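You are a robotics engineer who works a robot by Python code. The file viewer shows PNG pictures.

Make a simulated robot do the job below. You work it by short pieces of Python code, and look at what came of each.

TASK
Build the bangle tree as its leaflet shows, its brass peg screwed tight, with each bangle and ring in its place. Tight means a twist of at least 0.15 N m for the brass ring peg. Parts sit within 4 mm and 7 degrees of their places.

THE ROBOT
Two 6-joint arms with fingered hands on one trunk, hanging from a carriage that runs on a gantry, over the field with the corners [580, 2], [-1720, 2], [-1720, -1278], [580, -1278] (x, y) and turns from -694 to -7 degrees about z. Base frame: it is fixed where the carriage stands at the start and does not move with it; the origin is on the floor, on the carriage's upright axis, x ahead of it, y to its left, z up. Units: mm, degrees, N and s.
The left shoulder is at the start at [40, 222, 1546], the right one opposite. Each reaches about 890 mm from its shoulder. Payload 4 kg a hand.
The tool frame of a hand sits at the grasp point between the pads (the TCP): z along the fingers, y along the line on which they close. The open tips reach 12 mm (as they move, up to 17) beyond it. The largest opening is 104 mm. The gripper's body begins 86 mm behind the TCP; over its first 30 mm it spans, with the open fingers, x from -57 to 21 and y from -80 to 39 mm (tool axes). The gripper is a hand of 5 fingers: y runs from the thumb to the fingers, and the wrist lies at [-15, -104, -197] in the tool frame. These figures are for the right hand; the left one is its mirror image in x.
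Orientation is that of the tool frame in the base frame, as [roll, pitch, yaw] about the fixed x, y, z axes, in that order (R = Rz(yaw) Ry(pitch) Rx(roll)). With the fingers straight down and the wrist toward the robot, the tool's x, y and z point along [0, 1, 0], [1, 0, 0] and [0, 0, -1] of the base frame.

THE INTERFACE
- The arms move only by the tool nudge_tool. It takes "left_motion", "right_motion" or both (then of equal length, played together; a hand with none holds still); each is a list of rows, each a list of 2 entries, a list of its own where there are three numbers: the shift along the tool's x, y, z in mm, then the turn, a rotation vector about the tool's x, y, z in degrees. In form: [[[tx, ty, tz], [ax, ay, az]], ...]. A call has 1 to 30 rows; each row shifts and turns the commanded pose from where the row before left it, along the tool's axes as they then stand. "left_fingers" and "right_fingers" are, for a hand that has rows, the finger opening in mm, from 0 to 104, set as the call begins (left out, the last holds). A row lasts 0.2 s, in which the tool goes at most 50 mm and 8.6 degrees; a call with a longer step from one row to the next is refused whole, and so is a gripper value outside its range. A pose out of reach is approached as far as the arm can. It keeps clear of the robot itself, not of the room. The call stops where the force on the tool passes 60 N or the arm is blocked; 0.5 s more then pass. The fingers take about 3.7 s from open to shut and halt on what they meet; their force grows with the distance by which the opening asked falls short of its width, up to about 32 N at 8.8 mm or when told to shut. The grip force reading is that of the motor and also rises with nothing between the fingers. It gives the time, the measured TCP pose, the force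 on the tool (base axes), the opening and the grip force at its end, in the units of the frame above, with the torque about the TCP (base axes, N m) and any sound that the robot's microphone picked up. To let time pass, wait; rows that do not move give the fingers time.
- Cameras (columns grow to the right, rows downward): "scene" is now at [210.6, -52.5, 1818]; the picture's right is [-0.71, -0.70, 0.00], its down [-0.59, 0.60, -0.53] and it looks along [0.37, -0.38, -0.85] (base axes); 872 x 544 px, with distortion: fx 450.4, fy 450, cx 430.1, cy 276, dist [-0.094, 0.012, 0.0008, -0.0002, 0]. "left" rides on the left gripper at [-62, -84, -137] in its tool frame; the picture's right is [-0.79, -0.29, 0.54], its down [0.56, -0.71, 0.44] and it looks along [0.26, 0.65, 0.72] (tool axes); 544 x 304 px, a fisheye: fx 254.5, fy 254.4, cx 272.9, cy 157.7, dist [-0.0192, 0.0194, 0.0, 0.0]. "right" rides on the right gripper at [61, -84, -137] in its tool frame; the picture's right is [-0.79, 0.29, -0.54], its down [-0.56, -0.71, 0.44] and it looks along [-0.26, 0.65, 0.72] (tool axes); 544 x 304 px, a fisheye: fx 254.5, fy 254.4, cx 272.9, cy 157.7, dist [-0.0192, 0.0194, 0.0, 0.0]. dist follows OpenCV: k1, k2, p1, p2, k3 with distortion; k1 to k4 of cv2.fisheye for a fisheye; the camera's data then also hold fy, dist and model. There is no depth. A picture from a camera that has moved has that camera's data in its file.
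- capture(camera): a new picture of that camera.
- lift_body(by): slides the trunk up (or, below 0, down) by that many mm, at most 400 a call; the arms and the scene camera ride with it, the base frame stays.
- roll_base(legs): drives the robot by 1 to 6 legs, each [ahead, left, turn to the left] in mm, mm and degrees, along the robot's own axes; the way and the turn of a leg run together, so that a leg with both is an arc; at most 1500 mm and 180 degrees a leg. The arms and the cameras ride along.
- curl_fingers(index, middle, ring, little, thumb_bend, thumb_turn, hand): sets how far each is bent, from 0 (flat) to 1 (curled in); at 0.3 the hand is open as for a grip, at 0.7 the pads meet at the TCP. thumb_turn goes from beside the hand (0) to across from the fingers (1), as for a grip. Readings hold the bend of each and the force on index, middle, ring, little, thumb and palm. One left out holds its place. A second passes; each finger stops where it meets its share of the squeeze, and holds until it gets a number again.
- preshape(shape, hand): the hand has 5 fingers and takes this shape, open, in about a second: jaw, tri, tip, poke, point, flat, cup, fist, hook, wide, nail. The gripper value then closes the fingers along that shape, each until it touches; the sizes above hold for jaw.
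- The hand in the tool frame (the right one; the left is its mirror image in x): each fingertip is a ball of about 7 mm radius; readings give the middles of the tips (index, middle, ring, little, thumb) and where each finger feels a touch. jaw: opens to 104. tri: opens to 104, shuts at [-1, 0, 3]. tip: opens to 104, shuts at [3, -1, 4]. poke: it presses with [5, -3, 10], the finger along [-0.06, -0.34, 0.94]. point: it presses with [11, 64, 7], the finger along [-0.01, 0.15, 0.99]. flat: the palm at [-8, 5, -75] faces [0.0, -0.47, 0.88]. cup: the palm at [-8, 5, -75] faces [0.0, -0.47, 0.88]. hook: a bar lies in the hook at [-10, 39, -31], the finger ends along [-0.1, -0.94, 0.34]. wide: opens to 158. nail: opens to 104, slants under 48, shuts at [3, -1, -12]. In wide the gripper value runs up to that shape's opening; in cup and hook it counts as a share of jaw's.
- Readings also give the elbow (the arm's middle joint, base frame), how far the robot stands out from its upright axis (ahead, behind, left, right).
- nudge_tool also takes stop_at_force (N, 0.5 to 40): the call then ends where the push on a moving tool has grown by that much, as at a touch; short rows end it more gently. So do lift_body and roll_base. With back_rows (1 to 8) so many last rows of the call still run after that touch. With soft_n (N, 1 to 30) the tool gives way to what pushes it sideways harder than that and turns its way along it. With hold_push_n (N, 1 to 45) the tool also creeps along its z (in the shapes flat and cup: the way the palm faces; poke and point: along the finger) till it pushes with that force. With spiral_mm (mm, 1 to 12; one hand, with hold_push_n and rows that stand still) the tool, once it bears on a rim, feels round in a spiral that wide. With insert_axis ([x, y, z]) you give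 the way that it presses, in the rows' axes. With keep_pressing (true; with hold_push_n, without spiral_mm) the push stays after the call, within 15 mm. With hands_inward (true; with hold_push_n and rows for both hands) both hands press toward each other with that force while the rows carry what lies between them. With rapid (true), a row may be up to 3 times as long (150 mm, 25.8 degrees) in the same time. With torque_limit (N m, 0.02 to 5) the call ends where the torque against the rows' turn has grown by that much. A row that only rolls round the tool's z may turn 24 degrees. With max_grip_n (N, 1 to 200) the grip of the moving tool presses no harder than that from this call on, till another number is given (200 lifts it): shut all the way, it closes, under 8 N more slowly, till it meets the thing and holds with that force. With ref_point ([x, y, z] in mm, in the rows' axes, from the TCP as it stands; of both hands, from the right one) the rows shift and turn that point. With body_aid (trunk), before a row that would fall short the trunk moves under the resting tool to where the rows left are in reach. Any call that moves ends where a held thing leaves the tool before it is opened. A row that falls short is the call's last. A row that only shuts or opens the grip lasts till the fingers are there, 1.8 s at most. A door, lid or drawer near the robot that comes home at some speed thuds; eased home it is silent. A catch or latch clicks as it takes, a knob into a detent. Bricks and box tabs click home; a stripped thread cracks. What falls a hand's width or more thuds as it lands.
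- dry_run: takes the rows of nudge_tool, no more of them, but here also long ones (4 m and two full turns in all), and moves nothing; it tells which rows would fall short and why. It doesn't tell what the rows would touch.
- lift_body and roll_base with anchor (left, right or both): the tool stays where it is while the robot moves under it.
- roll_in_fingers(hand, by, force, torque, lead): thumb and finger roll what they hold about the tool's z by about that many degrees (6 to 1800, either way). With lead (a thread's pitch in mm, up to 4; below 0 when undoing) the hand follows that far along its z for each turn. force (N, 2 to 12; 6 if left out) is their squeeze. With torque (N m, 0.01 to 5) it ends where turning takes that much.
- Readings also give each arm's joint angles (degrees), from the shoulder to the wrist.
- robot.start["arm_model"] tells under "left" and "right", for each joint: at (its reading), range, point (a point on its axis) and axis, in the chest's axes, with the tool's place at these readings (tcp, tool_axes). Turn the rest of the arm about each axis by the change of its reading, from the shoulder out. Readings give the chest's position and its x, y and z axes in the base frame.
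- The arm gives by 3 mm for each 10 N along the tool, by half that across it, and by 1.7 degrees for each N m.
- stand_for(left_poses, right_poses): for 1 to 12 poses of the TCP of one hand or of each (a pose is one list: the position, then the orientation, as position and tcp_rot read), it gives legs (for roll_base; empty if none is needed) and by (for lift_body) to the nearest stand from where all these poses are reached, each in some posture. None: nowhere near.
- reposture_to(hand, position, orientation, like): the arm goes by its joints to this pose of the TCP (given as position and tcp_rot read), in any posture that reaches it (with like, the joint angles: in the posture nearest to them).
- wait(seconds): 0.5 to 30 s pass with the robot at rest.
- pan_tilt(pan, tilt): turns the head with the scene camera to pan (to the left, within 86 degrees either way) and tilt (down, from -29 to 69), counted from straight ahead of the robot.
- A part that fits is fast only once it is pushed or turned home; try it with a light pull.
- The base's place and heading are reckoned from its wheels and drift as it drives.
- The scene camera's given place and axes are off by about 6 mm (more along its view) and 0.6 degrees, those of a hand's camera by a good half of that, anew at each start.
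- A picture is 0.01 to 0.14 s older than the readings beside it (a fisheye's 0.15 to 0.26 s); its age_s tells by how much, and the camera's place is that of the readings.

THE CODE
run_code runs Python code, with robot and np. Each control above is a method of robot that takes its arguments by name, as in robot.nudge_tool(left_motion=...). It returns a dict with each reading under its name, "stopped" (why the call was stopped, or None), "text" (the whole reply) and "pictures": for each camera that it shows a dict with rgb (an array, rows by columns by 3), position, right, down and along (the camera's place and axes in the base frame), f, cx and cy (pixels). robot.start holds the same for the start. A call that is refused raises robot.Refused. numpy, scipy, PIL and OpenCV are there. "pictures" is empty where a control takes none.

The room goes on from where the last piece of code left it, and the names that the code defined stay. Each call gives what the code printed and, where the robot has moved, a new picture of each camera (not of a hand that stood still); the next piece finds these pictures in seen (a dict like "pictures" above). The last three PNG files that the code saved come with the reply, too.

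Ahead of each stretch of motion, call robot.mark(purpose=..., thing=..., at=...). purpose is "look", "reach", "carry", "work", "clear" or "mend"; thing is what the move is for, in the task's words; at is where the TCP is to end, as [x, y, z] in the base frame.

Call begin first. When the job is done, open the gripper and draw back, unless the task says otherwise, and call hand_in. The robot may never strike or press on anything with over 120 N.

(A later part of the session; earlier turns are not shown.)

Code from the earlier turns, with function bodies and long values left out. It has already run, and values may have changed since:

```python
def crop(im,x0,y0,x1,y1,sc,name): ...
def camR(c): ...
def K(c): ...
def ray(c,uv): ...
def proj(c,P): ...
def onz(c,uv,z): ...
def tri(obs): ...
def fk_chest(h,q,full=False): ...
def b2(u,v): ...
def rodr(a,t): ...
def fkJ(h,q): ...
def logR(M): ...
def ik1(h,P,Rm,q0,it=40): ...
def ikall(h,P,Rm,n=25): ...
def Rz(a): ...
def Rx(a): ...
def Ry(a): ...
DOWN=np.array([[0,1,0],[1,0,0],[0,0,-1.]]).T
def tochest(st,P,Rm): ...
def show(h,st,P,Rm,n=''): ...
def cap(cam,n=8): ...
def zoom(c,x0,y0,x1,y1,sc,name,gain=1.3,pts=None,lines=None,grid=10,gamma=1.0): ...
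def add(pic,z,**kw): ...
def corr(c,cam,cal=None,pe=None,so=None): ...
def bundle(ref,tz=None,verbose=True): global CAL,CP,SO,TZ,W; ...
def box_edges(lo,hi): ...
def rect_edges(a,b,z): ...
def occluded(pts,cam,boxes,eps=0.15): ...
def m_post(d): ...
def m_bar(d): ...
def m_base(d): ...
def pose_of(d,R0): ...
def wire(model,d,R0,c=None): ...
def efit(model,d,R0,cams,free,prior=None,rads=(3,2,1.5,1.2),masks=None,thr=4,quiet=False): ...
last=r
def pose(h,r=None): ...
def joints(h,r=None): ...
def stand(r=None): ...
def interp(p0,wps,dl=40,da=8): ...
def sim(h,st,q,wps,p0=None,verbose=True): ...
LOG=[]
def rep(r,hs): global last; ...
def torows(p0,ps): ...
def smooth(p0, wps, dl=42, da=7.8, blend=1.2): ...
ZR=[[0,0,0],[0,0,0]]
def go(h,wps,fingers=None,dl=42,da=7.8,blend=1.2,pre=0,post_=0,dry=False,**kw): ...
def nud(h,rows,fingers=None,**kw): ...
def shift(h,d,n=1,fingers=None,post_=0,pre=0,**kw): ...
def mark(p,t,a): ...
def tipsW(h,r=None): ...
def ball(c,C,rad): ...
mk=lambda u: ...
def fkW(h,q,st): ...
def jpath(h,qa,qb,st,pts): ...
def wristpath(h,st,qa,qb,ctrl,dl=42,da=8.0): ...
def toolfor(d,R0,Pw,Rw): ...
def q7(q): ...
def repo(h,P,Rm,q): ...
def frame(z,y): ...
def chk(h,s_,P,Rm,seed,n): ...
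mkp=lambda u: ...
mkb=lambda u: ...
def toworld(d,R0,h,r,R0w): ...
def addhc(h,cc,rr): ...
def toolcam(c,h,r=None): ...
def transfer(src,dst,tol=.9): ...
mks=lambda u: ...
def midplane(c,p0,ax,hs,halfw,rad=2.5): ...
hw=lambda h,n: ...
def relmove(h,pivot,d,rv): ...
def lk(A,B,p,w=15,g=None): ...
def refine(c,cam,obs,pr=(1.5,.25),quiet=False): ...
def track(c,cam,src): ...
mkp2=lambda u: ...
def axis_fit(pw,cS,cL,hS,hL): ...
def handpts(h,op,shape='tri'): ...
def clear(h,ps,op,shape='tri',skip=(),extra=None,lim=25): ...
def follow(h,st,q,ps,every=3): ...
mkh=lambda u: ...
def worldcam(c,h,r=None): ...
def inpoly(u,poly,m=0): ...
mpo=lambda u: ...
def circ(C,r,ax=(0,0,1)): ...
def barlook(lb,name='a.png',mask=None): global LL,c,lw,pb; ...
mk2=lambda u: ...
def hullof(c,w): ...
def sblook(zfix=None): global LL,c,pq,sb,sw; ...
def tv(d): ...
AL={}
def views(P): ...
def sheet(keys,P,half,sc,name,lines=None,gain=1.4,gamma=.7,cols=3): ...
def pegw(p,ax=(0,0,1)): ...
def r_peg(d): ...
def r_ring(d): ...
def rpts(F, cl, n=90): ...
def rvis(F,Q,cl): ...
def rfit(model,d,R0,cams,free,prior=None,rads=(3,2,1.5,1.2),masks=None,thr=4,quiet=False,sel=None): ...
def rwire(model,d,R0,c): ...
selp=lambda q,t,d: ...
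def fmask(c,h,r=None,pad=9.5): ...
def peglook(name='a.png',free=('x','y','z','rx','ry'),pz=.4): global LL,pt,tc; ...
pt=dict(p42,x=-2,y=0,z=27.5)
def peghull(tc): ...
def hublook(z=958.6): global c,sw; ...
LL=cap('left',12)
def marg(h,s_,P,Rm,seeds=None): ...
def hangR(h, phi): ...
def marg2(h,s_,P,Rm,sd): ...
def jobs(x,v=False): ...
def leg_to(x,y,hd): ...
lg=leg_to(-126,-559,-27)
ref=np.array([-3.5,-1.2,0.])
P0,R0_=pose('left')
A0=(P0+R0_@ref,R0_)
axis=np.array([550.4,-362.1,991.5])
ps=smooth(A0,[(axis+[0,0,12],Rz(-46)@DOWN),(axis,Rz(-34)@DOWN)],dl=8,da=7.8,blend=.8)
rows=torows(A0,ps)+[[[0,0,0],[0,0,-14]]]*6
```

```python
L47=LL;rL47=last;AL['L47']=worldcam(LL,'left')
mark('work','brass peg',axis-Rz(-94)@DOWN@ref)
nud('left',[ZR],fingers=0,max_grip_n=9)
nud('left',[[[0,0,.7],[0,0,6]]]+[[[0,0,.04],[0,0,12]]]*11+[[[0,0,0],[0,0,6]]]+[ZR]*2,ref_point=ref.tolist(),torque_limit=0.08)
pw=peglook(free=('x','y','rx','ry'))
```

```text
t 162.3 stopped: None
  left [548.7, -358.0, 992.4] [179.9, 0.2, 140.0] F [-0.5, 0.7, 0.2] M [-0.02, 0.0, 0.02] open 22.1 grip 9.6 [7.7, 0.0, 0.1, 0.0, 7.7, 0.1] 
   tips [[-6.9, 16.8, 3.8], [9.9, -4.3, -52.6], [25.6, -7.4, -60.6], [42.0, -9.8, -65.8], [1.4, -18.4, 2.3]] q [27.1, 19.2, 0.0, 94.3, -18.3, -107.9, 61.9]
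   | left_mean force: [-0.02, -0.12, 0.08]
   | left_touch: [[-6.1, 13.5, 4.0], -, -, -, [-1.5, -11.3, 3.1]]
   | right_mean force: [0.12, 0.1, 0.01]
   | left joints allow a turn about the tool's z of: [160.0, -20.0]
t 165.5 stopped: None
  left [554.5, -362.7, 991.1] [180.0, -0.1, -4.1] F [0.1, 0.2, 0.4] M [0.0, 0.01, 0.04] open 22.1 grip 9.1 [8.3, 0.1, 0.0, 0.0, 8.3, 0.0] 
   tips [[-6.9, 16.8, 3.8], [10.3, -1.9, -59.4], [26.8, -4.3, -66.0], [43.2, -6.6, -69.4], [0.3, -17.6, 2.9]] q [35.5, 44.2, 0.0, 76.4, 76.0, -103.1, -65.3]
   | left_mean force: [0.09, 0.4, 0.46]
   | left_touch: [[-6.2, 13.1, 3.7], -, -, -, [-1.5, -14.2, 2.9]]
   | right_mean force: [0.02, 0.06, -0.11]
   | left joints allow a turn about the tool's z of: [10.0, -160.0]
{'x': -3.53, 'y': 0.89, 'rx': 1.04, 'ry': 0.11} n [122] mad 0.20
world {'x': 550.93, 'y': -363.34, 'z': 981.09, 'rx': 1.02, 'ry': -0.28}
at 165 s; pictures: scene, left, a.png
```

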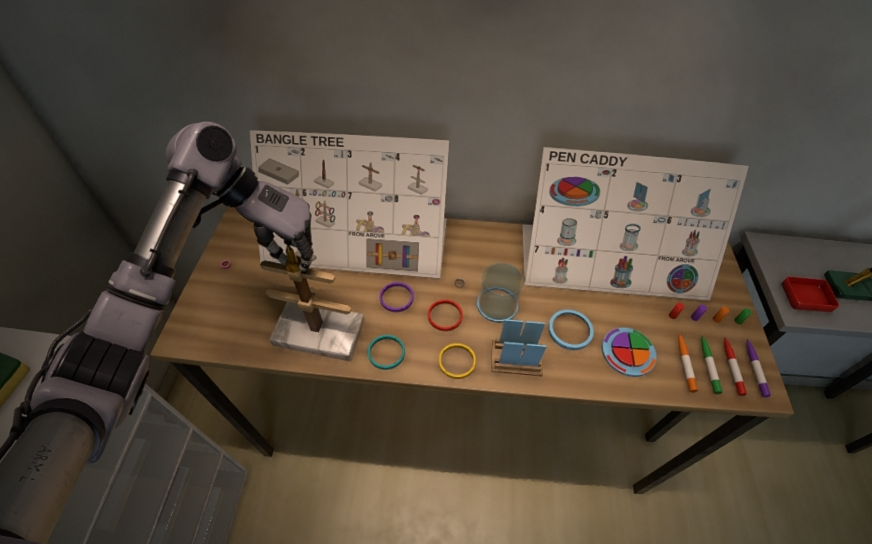

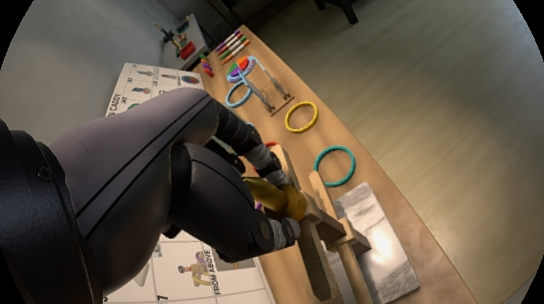

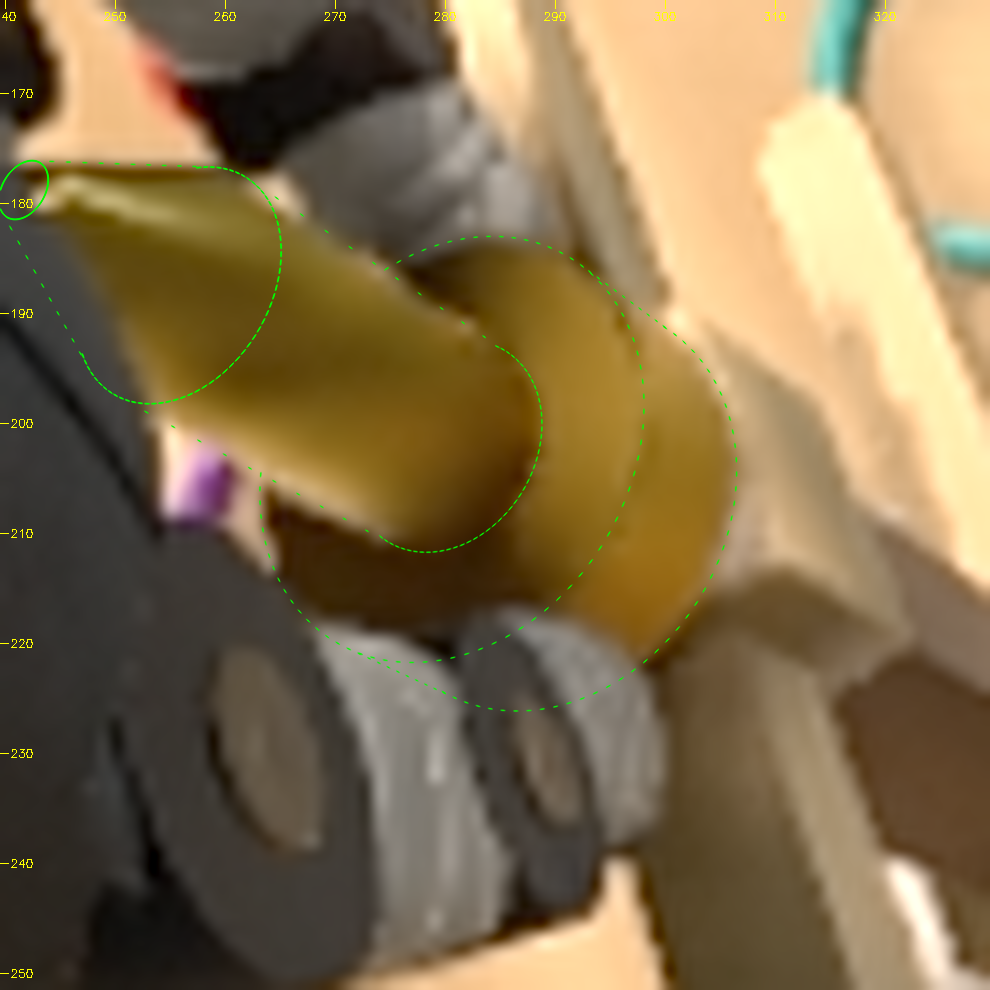

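```python
def q_(r): print('t',r['time_s'],r['stopped'],r['left_position'],r['left_tcp_rot'],'F',r.get('left_mean force',r['left_ft_force']),'M',r['left_moment'],'open',r['left_opening'],r['left_finger forces'],[l for l in r['text'].split('\n') if 'sound' in l or 'heard' in l])
def nq(rows,**kw):
    global last
    last=robot.nudge_tool(left_motion=rows,**kw);LOG.append(last);q_(last);return last
def stroke():
    nq([ZR],left_fingers=33)
    r=nq([[[0,0,-.7],[0,0,-8]]]+[[[0,0,0],[0,0,-18]]]*7+[[[0,0,0],[0,0,-10]]],ref_point=ref.tolist())
    if r['stopped']:return False
    r=nq([ZR],left_fingers=0,max_grip_n=9)
    if r['stopped'] or r['left_opening']<19:return False
    r=nq([[[0,0,.7],[0,0,6]]]+[[[0,0,.036],[0,0,12]]]*11+[[[0,0,0],[0,0,6]]],ref_point=ref.tolist(),torque_limit=0.08)
    return not r['stopped'] and r['left_opening']>19 and r['left_moment'][2]<.08
for i in range(3):
    if not stroke():break
pw=peglook(free=('x','y','rx','ry'));top,pp=hublook()
```

```text
t 167.0 None [554.6, -362.8, 991.0] [-179.9, -0.2, -4.2] F [0.11, 0.06, 0.12] M [0.01, 0.01, -0.02] open 32.6 [0.0, 0.0, 0.1, 0.0, 0.0, 0.0] []
t 169.3 None [548.3, -357.1, 991.0] [-179.9, 0.3, 139.8] F [0.7, 0.7, 0.4] M [0.01, -0.01, -0.01] open 32.7 [0.0, 0.1, 0.1, 0.0, 0.0, 0.0] []
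t 170.6 None [549.8, -358.4, 992.0] [-179.9, 0.0, 139.9] F [-0.02, 0.04, 0.09] M [-0.02, 0.0, -0.01] open 22.5 [7.8, 0.0, 0.0, 0.0, 7.8, 0.0] []
t 173.6 None [555.0, -362.6, 991.1] [179.7, -0.2, -4.3] F [0.3, 0.7, 0.6] M [0.01, -0.02, 0.05] open 22.5 [7.9, 0.0, 0.1, 0.1, 7.8, 0.1] []
t 175.1 None [555.1, -362.5, 991.0] [179.8, -0.1, -4.2] F [0.1, 0.15, -0.03] M [0.01, 0.0, 0.02] open 32.8 [0.1, 0.1, 0.0, 0.0, 0.0, 0.1] []
t 177.4 None [547.8, -358.1, 992.6] [179.7, 0.1, 140.3] F [0.3, 0.3, 0.1] M [-0.01, -0.08, -0.01] open 32.7 [0.0, 0.0, 0.0, 0.0, 0.1, 0.1] []
t 178.8 None [547.6, -358.1, 992.2] [179.7, -0.2, 139.9] F [0.04, -0.04, 0.05] M [0.01, 0.02, -0.02] open 23.3 [6.6, 0.0, 0.0, 0.0, 6.6, 0.0] []
t 181.9 None [553.8, -362.8, 991.8] [179.9, 0.1, -4.2] F [-0.6, 0.1, 0.0] M [-0.05, -0.02, 0.0] open 23.1 [3.7, 0.1, 0.0, 0.1, 3.9, 0.1] []
t 183.4 None [554.2, -362.8, 992.0] [-179.8, 0.0, -4.3] F [-0.15, 0.05, -0.55] M [-0.01, -0.01, 0.03] open 32.0 [0.1, 0.1, 0.1, 0.1, 0.0, 0.0] []
t 185.7 None [549.3, -358.6, 993.3] [179.9, 0.2, 140.4] F [0.1, -0.1, 0.2] M [0.0, 0.01, -0.01] open 32.1 [0.1, 0.1, 0.0, 0.0, 0.0, 0.0] []
t 187.0 None [549.1, -358.9, 992.8] [179.9, -0.1, 140.1] F [-0.01, -0.07, -0.17] M [0.01, 0.02, -0.02] open 23.7 [7.4, 0.1, 0.0, 0.1, 7.6, 0.0] []
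t 190.1 None [553.7, -361.8, 991.8] [-180.0, 0.2, -4.1] F [0.2, 0.7, 0.7] M [-0.01, -0.01, -0.01] open 23.3 [7.3, 0.1, 0.0, 0.0, 7.4, 0.0] []
{'x': -3.49, 'y': 0.18, 'rx': 0.04, 'ry': 1.35} n [118] mad 0.24
world {'x': 550.17, 'y': -361.72, 'z': 981.81, 'rx': -0.04, 'ry': -1.15}
{'x': 549.58, 'y': -361.09, 'rx': 0.2, 'ry': 0.4, 'rz': -9.37} n [190] mad 0.14
stud top [ 549.73 -361.17  987.9 ] minus peg bottom [-0.44  0.56  6.09]
at 190 s; pictures: scene, a.png, b.png, c.png
```

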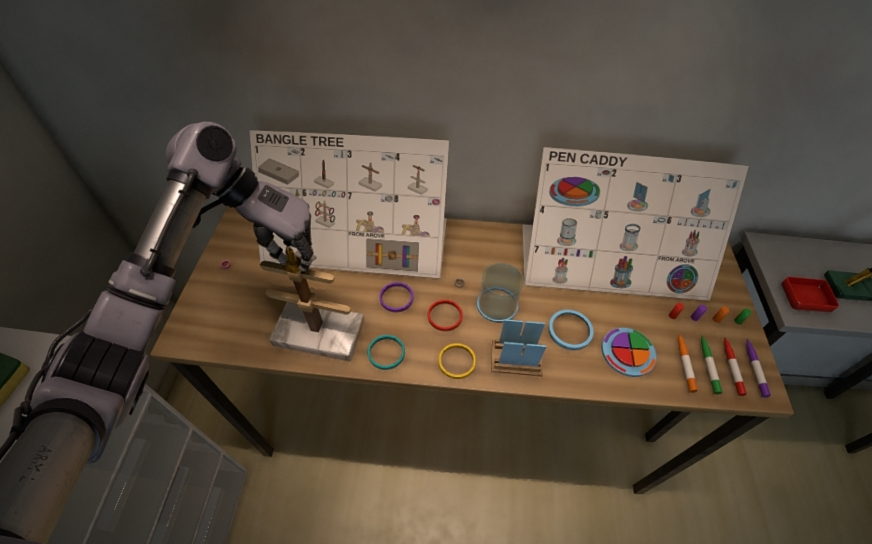

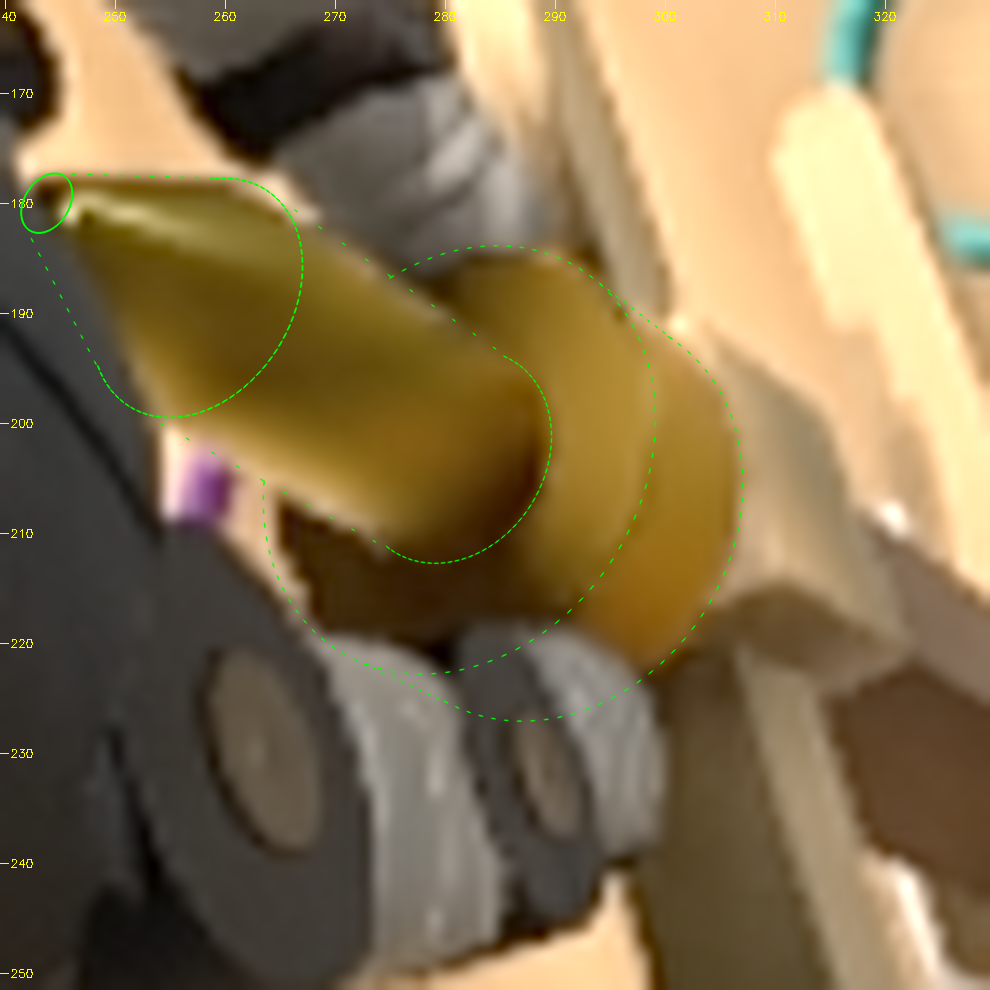

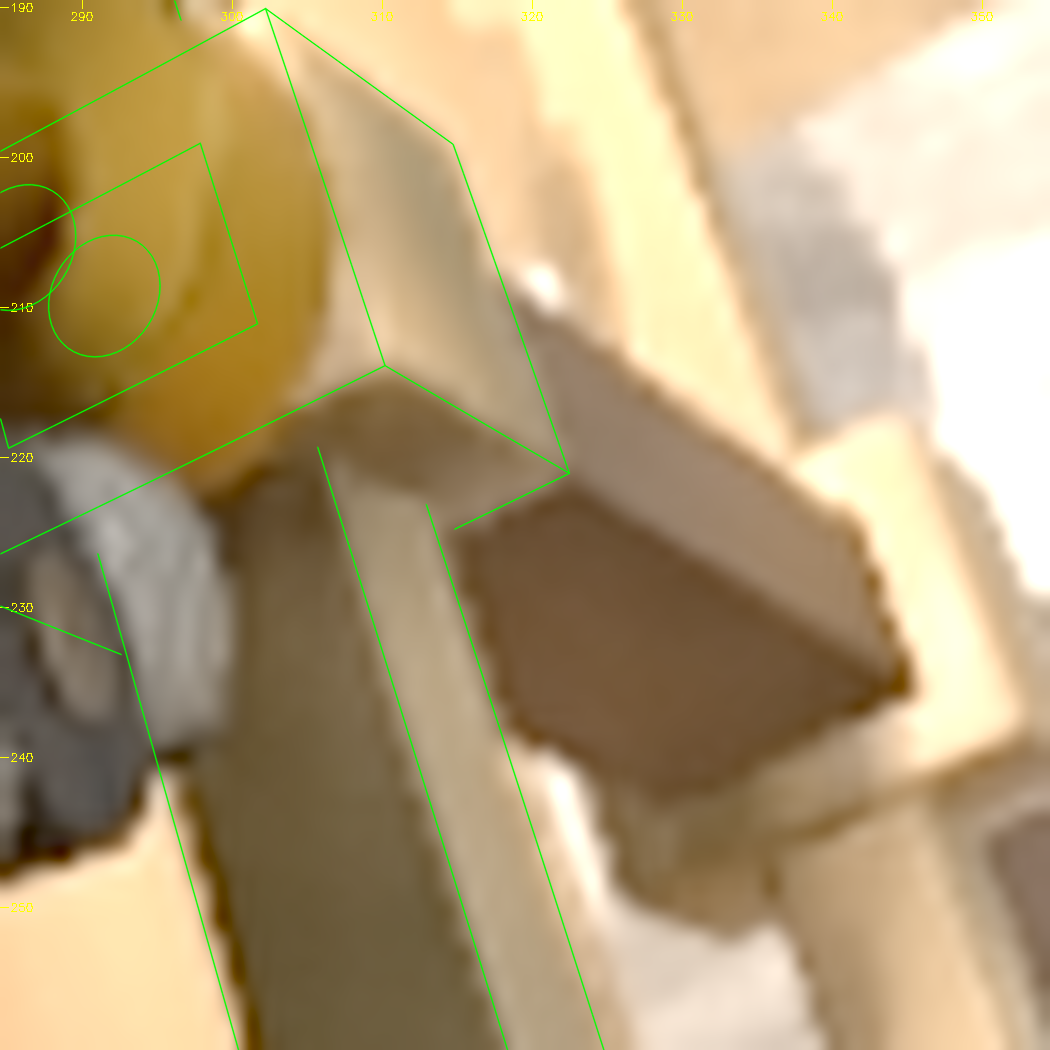

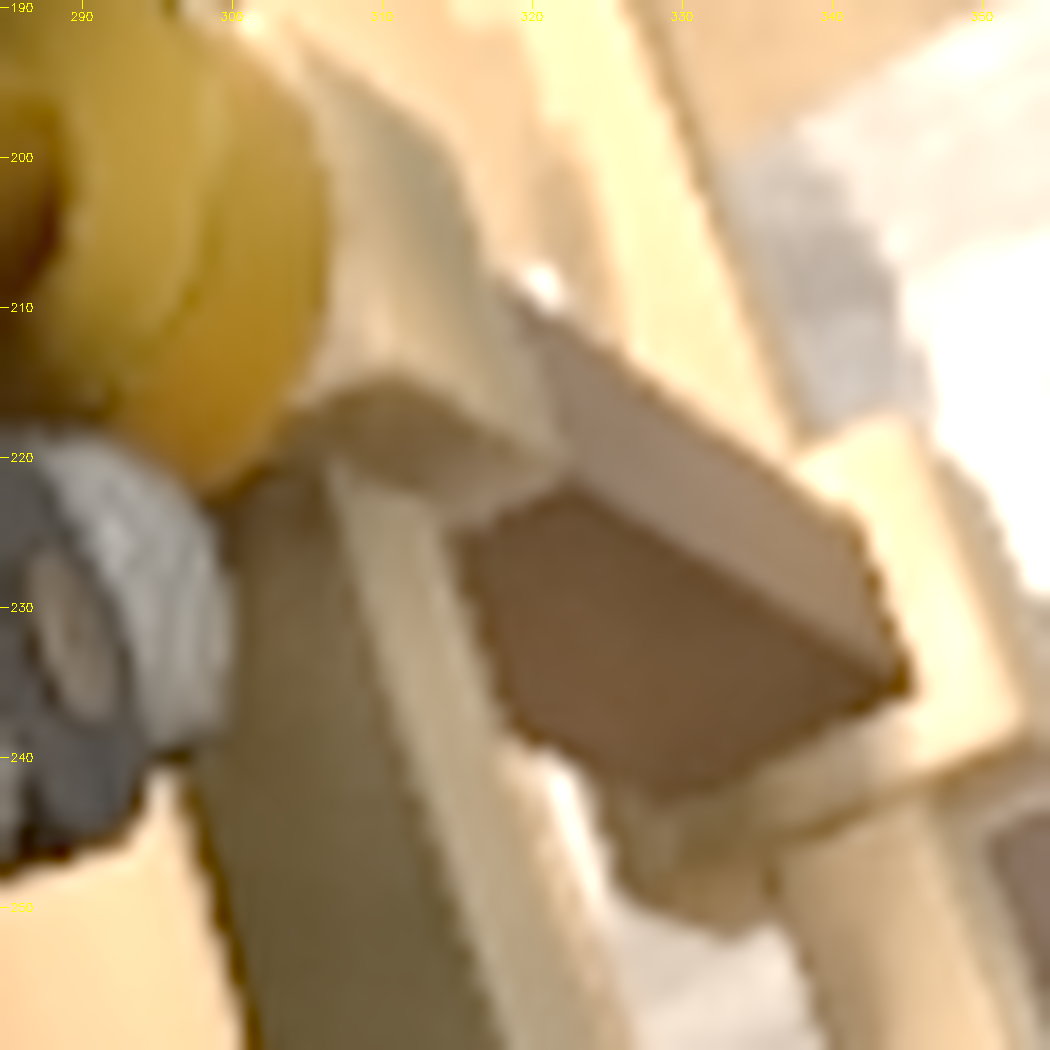

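```python
L48=LL;rL48=last;S48=cap('scene',20)
def stroke(push=4,up=0.8):
    nq([ZR],left_fingers=33)
    r=nq([[[0,0,-up],[0,0,-8]]]+[[[0,0,0],[0,0,-18]]]*7+[[[0,0,0],[0,0,-10]]],ref_point=ref.tolist())
    if r['stopped']:return False
    r=nq([ZR],left_fingers=0,max_grip_n=12)
    if r['stopped'] or r['left_opening']<19:return False
    r=nq([[[0,0,0],[0,0,6]]]+[[[0,0,0],[0,0,12]]]*11+[[[0,0,0],[0,0,6]]],ref_point=ref.tolist(),torque_limit=0.1,hold_push_n=push)
    return not r['stopped'] and r['left_opening']>19 and r['left_moment'][2]<.09
for i in range(2):
    if not stroke(up=-0.8 if i==0 else 1.0):break
pw=peglook(free=('x','y','rx','ry'));top,pp=hublook()
```

```text
t 191.6 None [553.7, -361.7, 991.8] [-179.9, 0.2, -4.0] F [0.06, 0.09, 0.16] M [0.0, -0.02, 0.03] open 32.6 [0.1, 0.1, 0.0, 0.0, 0.0, 0.1] []
t 193.9 None [550.5, -357.0, 991.5] [179.8, 0.0, 140.3] F [-1.0, -0.3, -0.5] M [-0.04, -0.03, 0.0] open 32.4 [0.1, 0.1, 0.0, 0.0, 0.0, 0.1] []
t 195.2 None [550.4, -357.3, 991.0] [179.8, 0.0, 140.0] F [0.0, -0.26, 0.13] M [-0.05, 0.0, 0.03] open 23.4 [11.0, 0.0, 0.0, 0.0, 10.0, 0.0] []
t 198.3 None [555.8, -364.0, 989.4] [179.8, -0.3, -4.0] F [0.9, 0.1, 3.3] M [-0.01, 0.02, 0.02] open 23.4 [11.5, 0.1, 0.0, 0.0, 10.5, 0.1] []
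t 199.8 None [553.7, -361.7, 986.3] [-179.9, -0.1, -3.9] F [-0.09, 0.07, 1.17] M [0.01, 0.02, -0.01] open 31.7 [0.1, 0.1, 0.1, 0.0, 0.0, 0.0] []
t 202.1 None [550.3, -356.3, 988.1] [-180.0, 0.2, 140.1] F [-0.5, 0.3, -0.1] M [-0.02, 0.01, 0.02] open 32.9 [0.0, 0.0, 0.0, 0.1, 0.1, 0.0] []
t 203.4 None [550.1, -356.7, 987.7] [-179.9, 0.0, 139.9] F [-0.13, -0.37, 0.07] M [-0.01, -0.01, 0.01] open 24.6 [10.0, 0.6, 0.0, 0.0, 10.4, 0.0] []
t 206.5 None [554.6, -362.0, 987.2] [-179.9, 0.0, -4.1] F [0.1, -0.6, 4.2] M [0.01, 0.01, 0.01] open 23.4 [11.4, 0.0, 0.0, 0.0, 11.5, 0.0] []
{'x': -2.49, 'y': 2.55, 'rx': 1.79, 'ry': 0.89} n [137] mad 0.31
world {'x': 551.93, 'y': -364.35, 'z': 977.2, 'rx': 1.83, 'ry': -1.03}
{'x': 550.45, 'y': -361.74, 'rx': 0.61, 'ry': 0.52, 'rz': -11.24} n [203] mad 0.18
stud top [ 550.64 -361.97  987.9 ] minus peg bottom [-1.29  2.37 10.7 ]
at 206 s; pictures: scene, left, a.png, b.png, c.png
```

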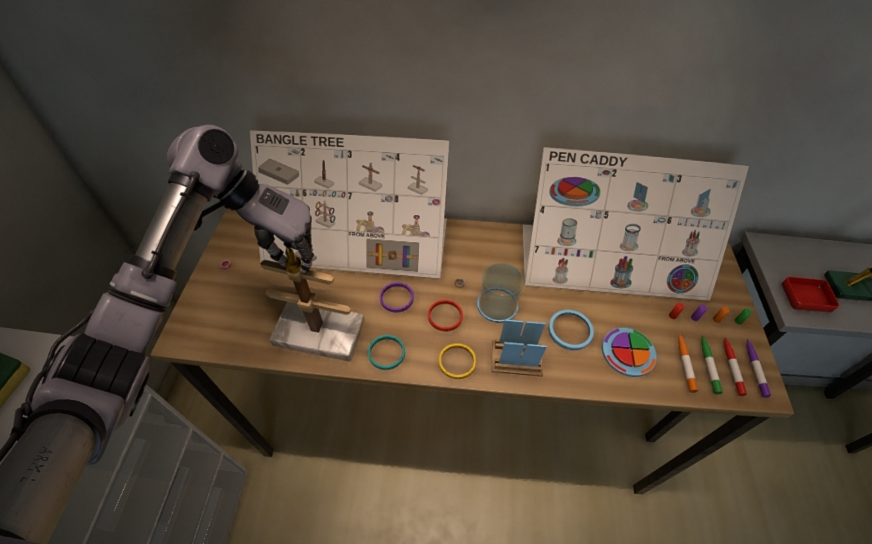

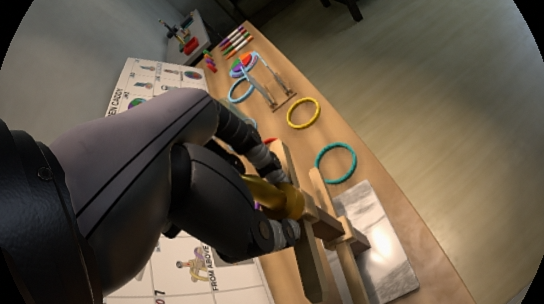

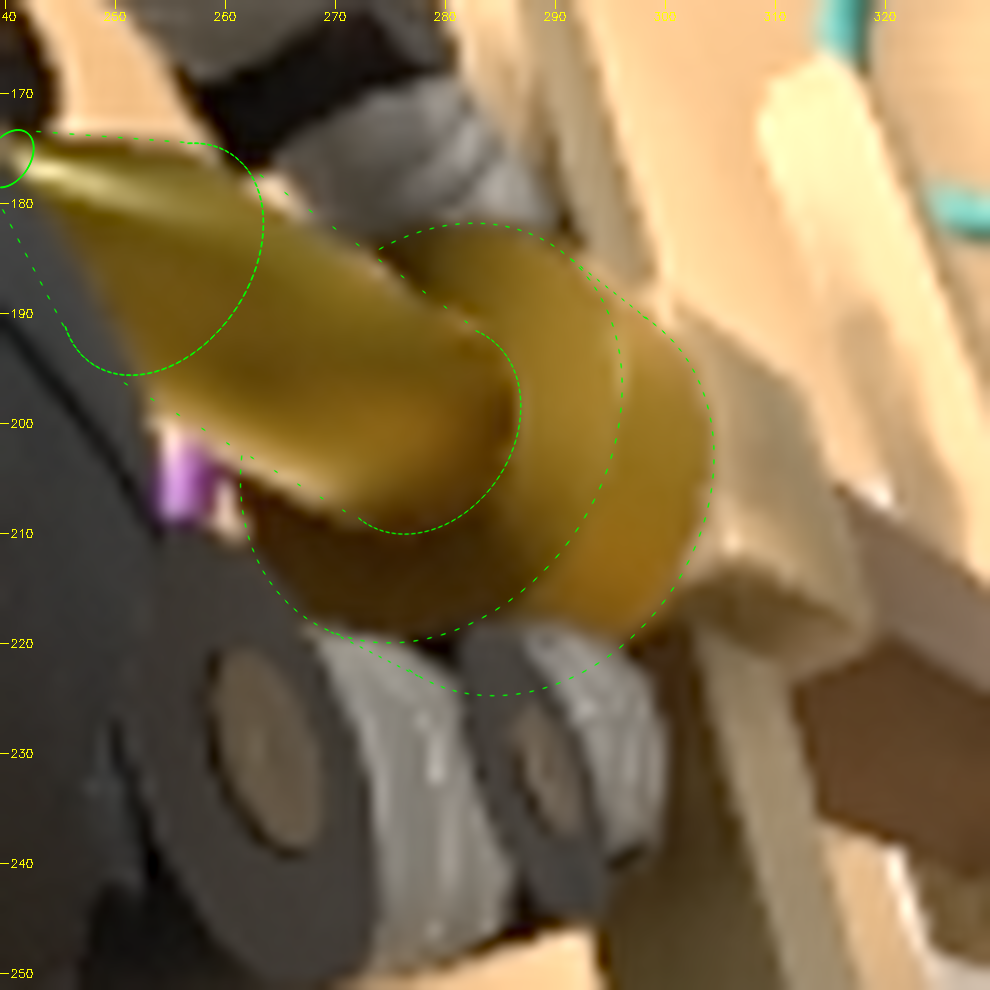

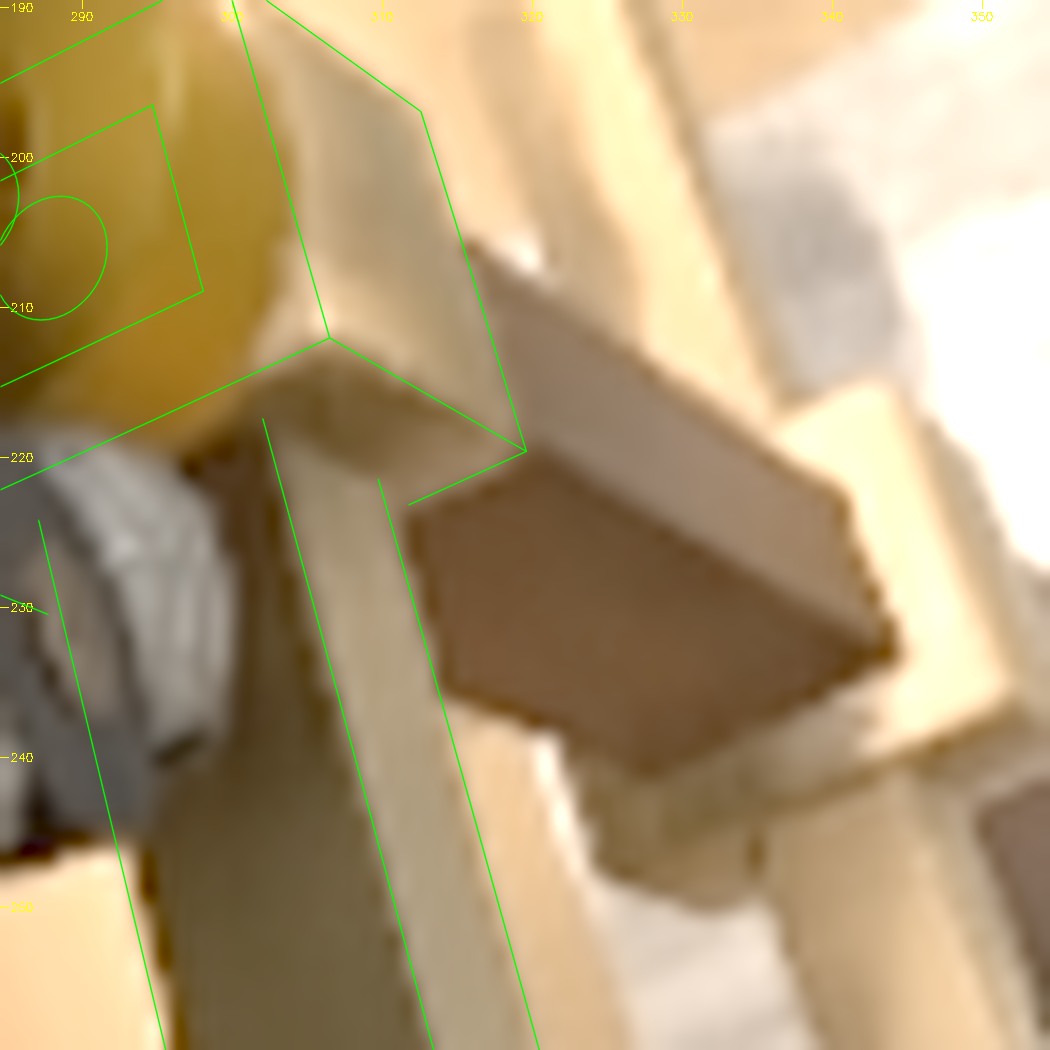

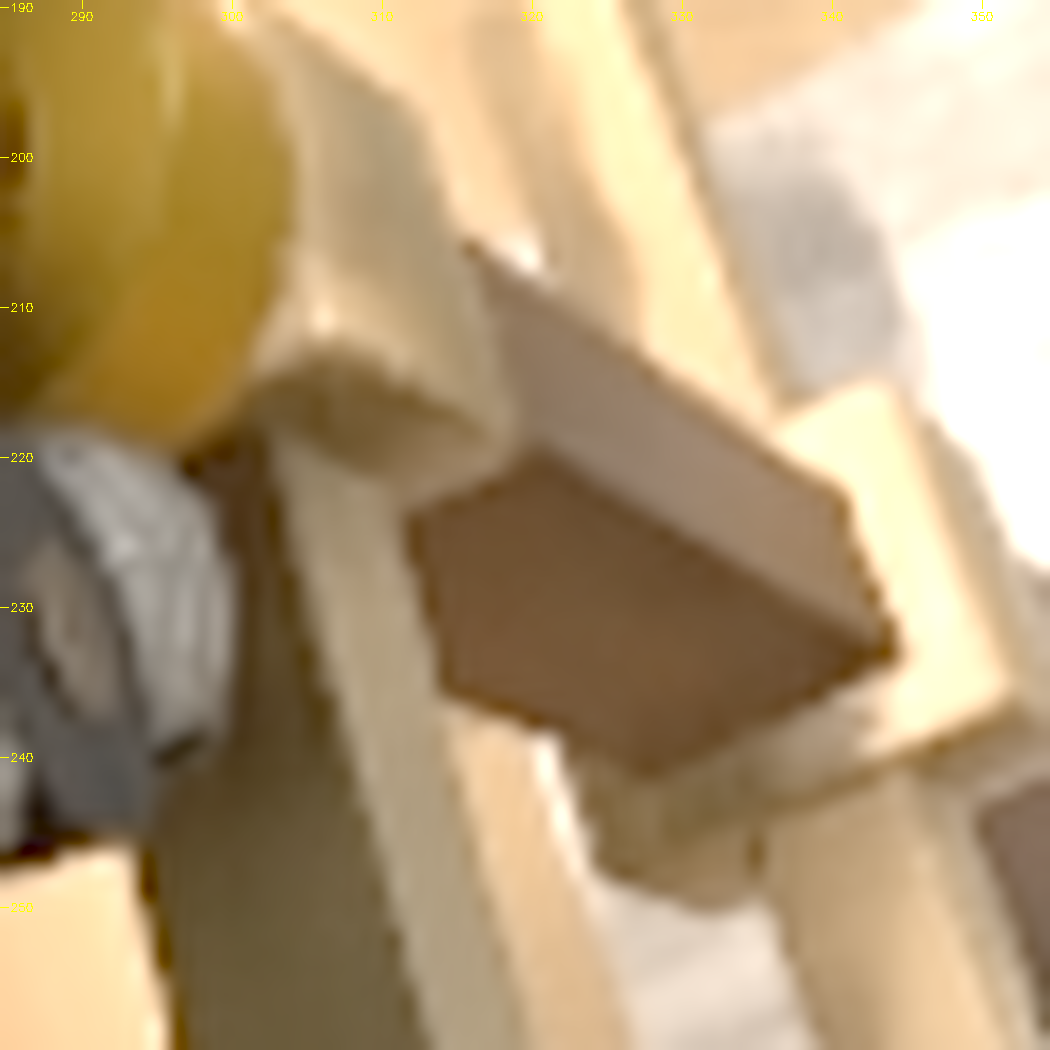

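```python
def stroke(up0=0.5,up=0.,dn=1.0,grip=14,tq=.1):
    nq([[[0,0,-up0],[0,0,0]]]+[ZR]*2,left_fingers=33)
    r=nq([[[0,0,-up],[0,0,-8]]]+[[[0,0,0],[0,0,-18]]]*7+[[[0,0,0],[0,0,-10]]],ref_point=ref.tolist())
    if r['stopped']:return False
    r=nq([ZR],left_fingers=0,max_grip_n=grip)
    if r['stopped'] or r['left_opening']<19:return False
    r=nq([[[0,0,dn],[0,0,4]]]+[[[0,0,.028],[0,0,10]]]*14,ref_point=ref.tolist(),torque_limit=tq)
    return not r['stopped'] and r['left_opening']>19 and r['left_moment'][2]<.08
ok=stroke(3.0,2.8)
pt.update(x=-3.4,y=0,z=8.3,rx=0,ry=0);pw=peglook(free=('x','y','rx','ry'));top,pp=hublook()
```

```text
t 207.5 None [553.3, -362.2, 987.7] [-179.9, 0.0, -4.1] F [0.33, 0.09, 0.25] M [0.01, -0.02, 0.01] open 32.1 [0.0, 0.0, 0.0, 0.0, 0.0, 0.0] []
t 210.0 None [549.2, -358.3, 991.1] [179.9, 0.0, 140.1] F [-0.2, -0.1, -0.5] M [0.01, 0.02, 0.01] open 30.5 [0.0, 0.1, 0.1, 0.0, 0.0, 0.0] []
t 211.4 None [549.3, -358.1, 990.9] [179.8, 0.0, 140.1] F [0.09, 0.03, -0.11] M [0.06, -0.02, 0.01] open 18.7 [13.1, 0.1, 0.0, 0.1, 12.9, 0.0] []
{'x': -3.37, 'y': -1.78, 'rx': -0.58, 'ry': 0.56} n [138] mad 0.18
world {'x': 550.77, 'y': -361.6, 'z': 982.59, 'rx': 0.96, 'ry': -0.07}
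{'x': 550.87, 'y': -361.23, 'rx': 0.09, 'ry': 0.29, 'rz': -10.2} n [145] mad 0.12
stud top [ 550.98 -361.26  987.9 ] minus peg bottom [0.21 0.34 5.31]
at 211 s; pictures: scene, left, a.png, b.png, c.png
```

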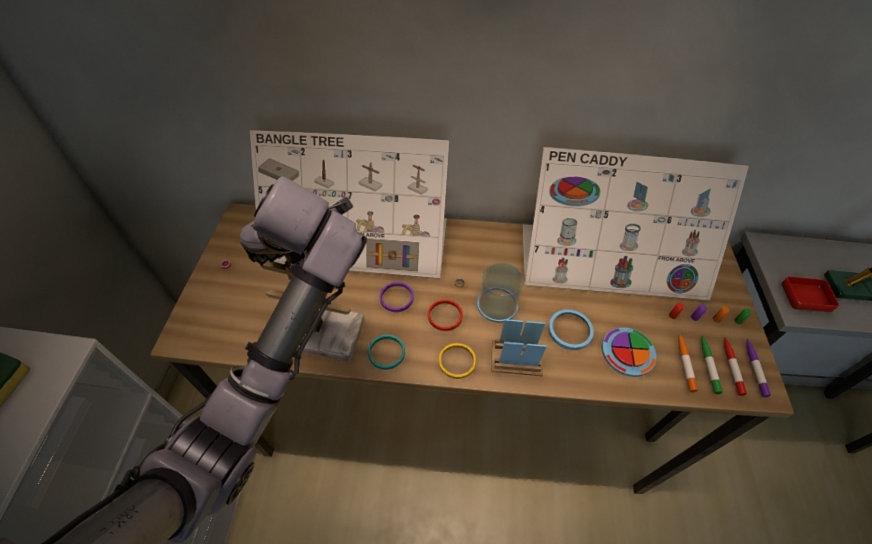

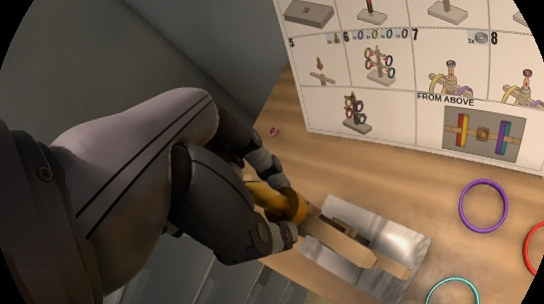

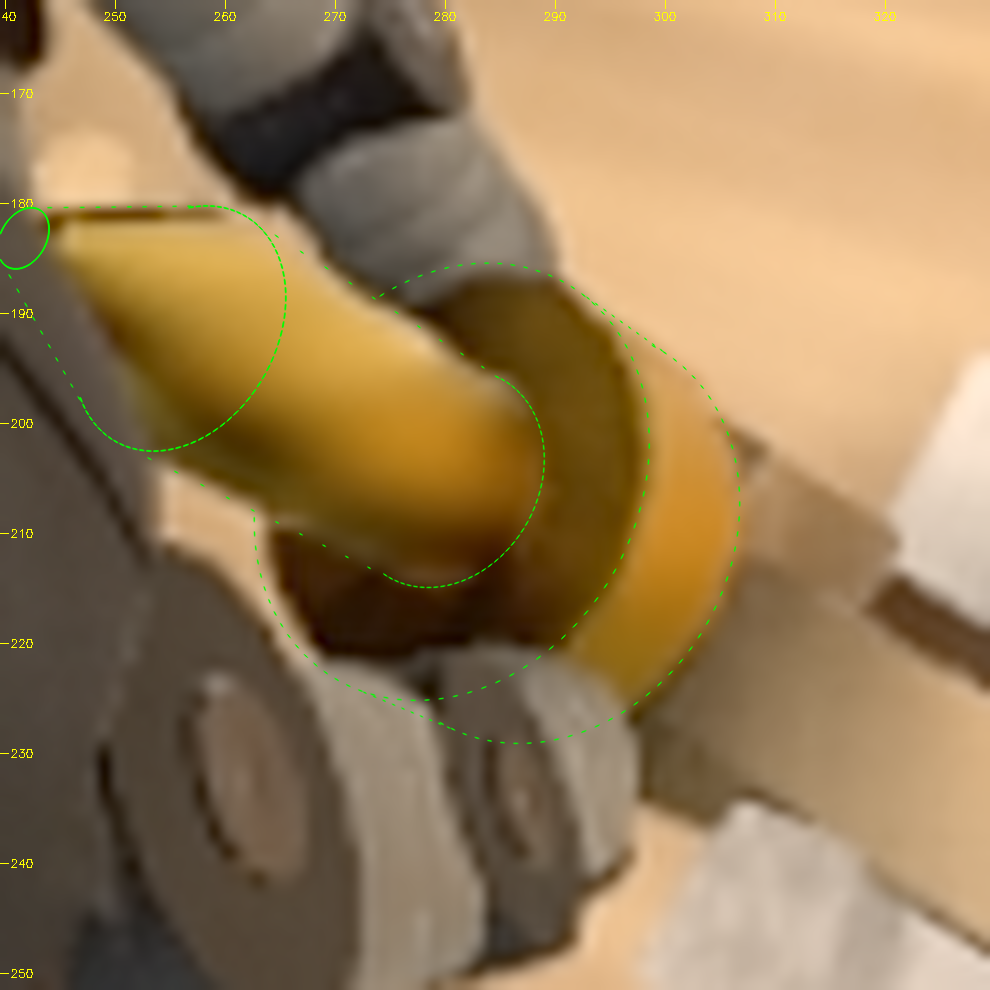

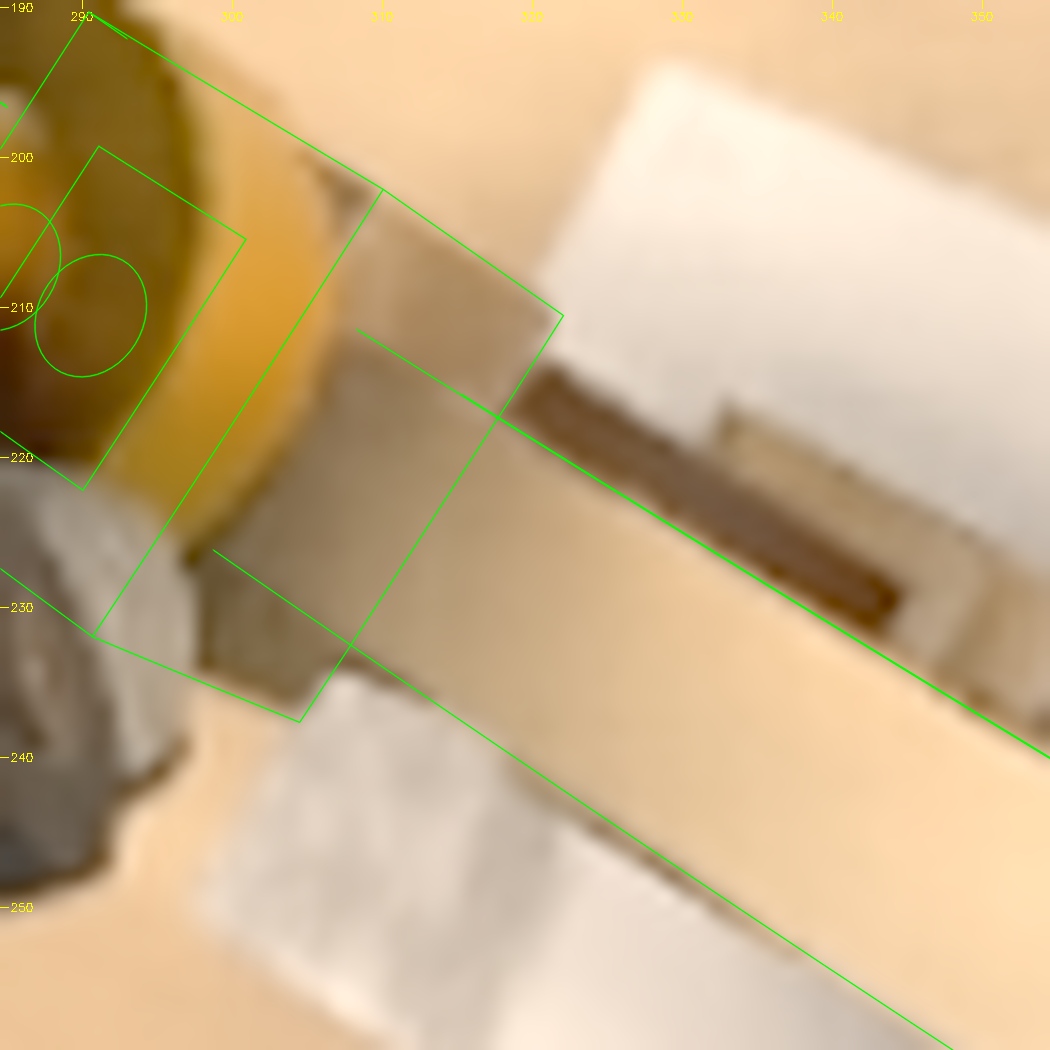

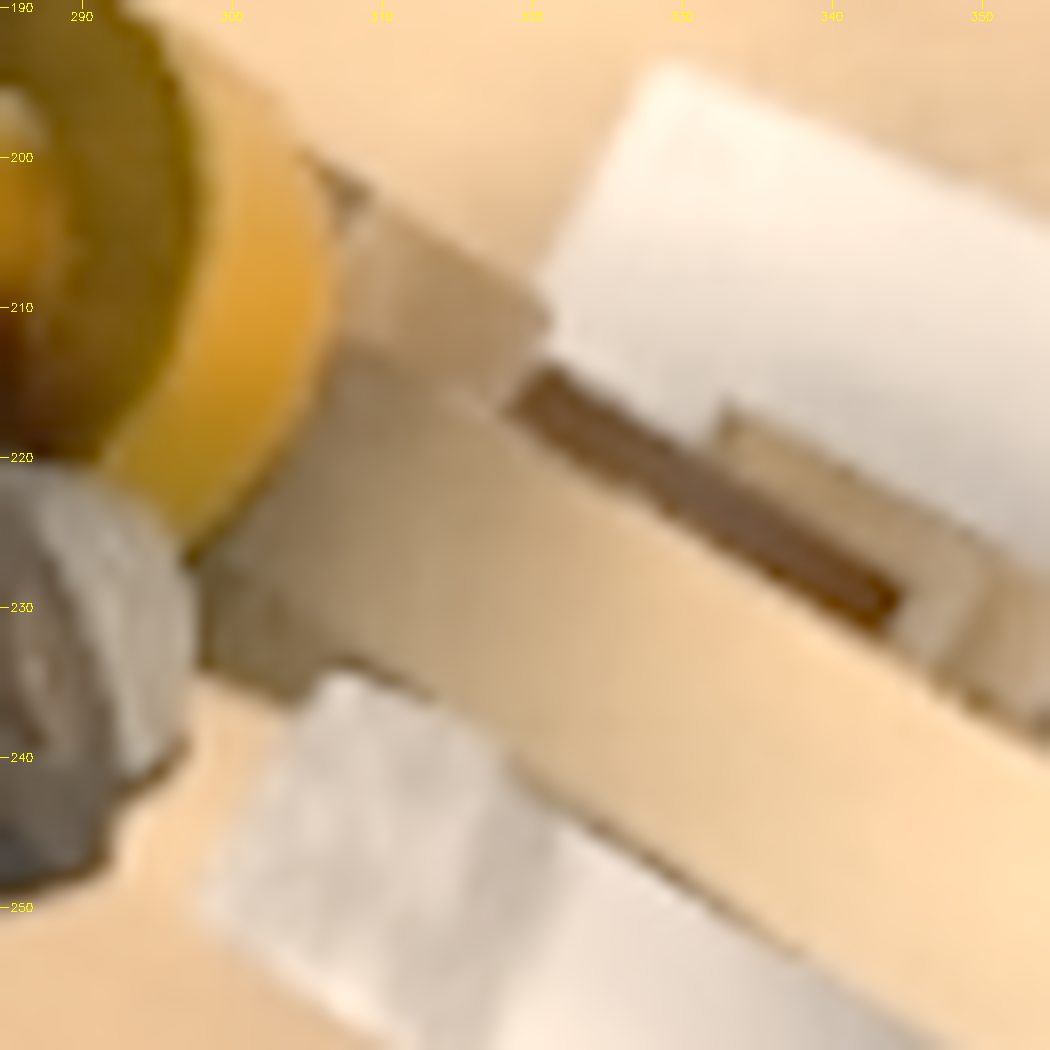

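```python
def turn(dn=2.0,tq=.1):
    r=nq([[[0,0,dn],[0,0,4]]]+[[[0,0,.028],[0,0,10]]]*14,ref_point=ref.tolist(),torque_limit=tq)
    return not r['stopped'] and r['left_opening']>15 and r['left_moment'][2]<.08
def back(ang=144,up0=2.0,grip=12):
    nq([[[0,0,-up0],[0,0,0]]]+[ZR]*2,left_fingers=34)
    n=int(np.ceil((ang-16)/18.5))
    r=nq([[[0,0,0],[0,0,-8]]]+[[[0,0,0],[0,0,-(ang-16)/n]]]*n+[[[0,0,0],[0,0,-8]]],ref_point=ref.tolist())
    if r['stopped']:return False
    r=nq([ZR],left_fingers=0,max_grip_n=grip)
    return not r['stopped'] and r['left_opening']>15
ok=turn()
for i in range(2):
    if ok: ok=back() and turn()
pw=peglook(free=('x','y','rx','ry'));top,pp=hublook()
```

```text
t 214.9 None [555.0, -362.8, 989.9] [180.0, 0.1, -4.1] F [1.3, -0.1, 3.8] M [0.01, 0.06, 0.01] open 19.3 [14.1, 0.0, 0.1, 0.1, 14.1, 0.0] []
t 215.9 None [554.9, -362.5, 990.2] [-179.9, 0.3, -4.1] F [-0.09, -0.16, 0.78] M [0.02, 0.01, -0.03] open 31.3 [0.0, 0.1, 0.0, 0.0, 0.0, 0.0] []
t 218.1 None [548.7, -357.8, 990.9] [-179.9, 0.4, 140.1] F [-0.6, -0.6, 0.2] M [-0.04, 0.01, -0.02] open 33.9 [0.1, 0.0, 0.1, 0.0, 0.1, 0.0] []
t 219.4 None [548.6, -358.0, 989.5] [-180.0, 0.0, 140.0] F [0.11, -0.04, 0.04] M [0.02, -0.02, 0.02] open 21.8 [10.7, 0.1, 0.0, 0.0, 10.4, 0.0] []
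t 222.9 None [553.8, -362.4, 989.4] [-179.9, -0.2, -4.3] F [-0.5, -0.1, 3.5] M [0.02, 0.06, 0.01] open 21.1 [11.5, 0.0, 0.0, 0.0, 11.5, 0.1] []
t 224.0 None [555.0, -363.8, 989.6] [-180.0, -0.1, -4.1] F [0.27, -0.11, 0.33] M [-0.01, 0.02, 0.0] open 32.1 [0.1, 0.0, 0.0, 0.1, 0.0, 0.0] []
t 226.2 None [547.8, -358.7, 991.1] [180.0, 0.1, 140.0] F [0.0, 0.2, -0.8] M [-0.01, 0.0, -0.01] open 32.9 [0.0, 0.0, 0.1, 0.0, 0.0, 0.0] []
t 227.5 None [547.5, -358.8, 990.6] [179.9, 0.0, 140.1] F [0.11, 0.13, 0.12] M [0.0, 0.0, 0.01] open 22.0 [10.5, 0.0, 0.0, 0.0, 10.4, 0.1] []
t 231.0 None [553.5, -362.1, 989.2] [180.0, 0.1, -4.3] F [0.3, 0.5, 1.9] M [0.0, 0.0, 0.03] open 21.6 [10.6, 0.0, 0.0, 0.0, 10.8, 0.0] []
{'x': -4.72, 'y': -3.01, 'rx': 2.62, 'ry': -1.67} n [134] mad 0.30
world {'x': 549.0, 'y': -358.74, 'z': 980.91, 'rx': 2.74, 'ry': 1.56}
{'x': 549.55, 'y': -359.8, 'rx': 0.65, 'ry': 0.17, 'rz': -10.64} n [200] mad 0.17
stud top [ 549.62 -360.04  987.9 ] minus peg bottom [ 0.61 -1.3   6.99]
at 231 s; pictures: scene, left, a.png, b.png, c.png
```

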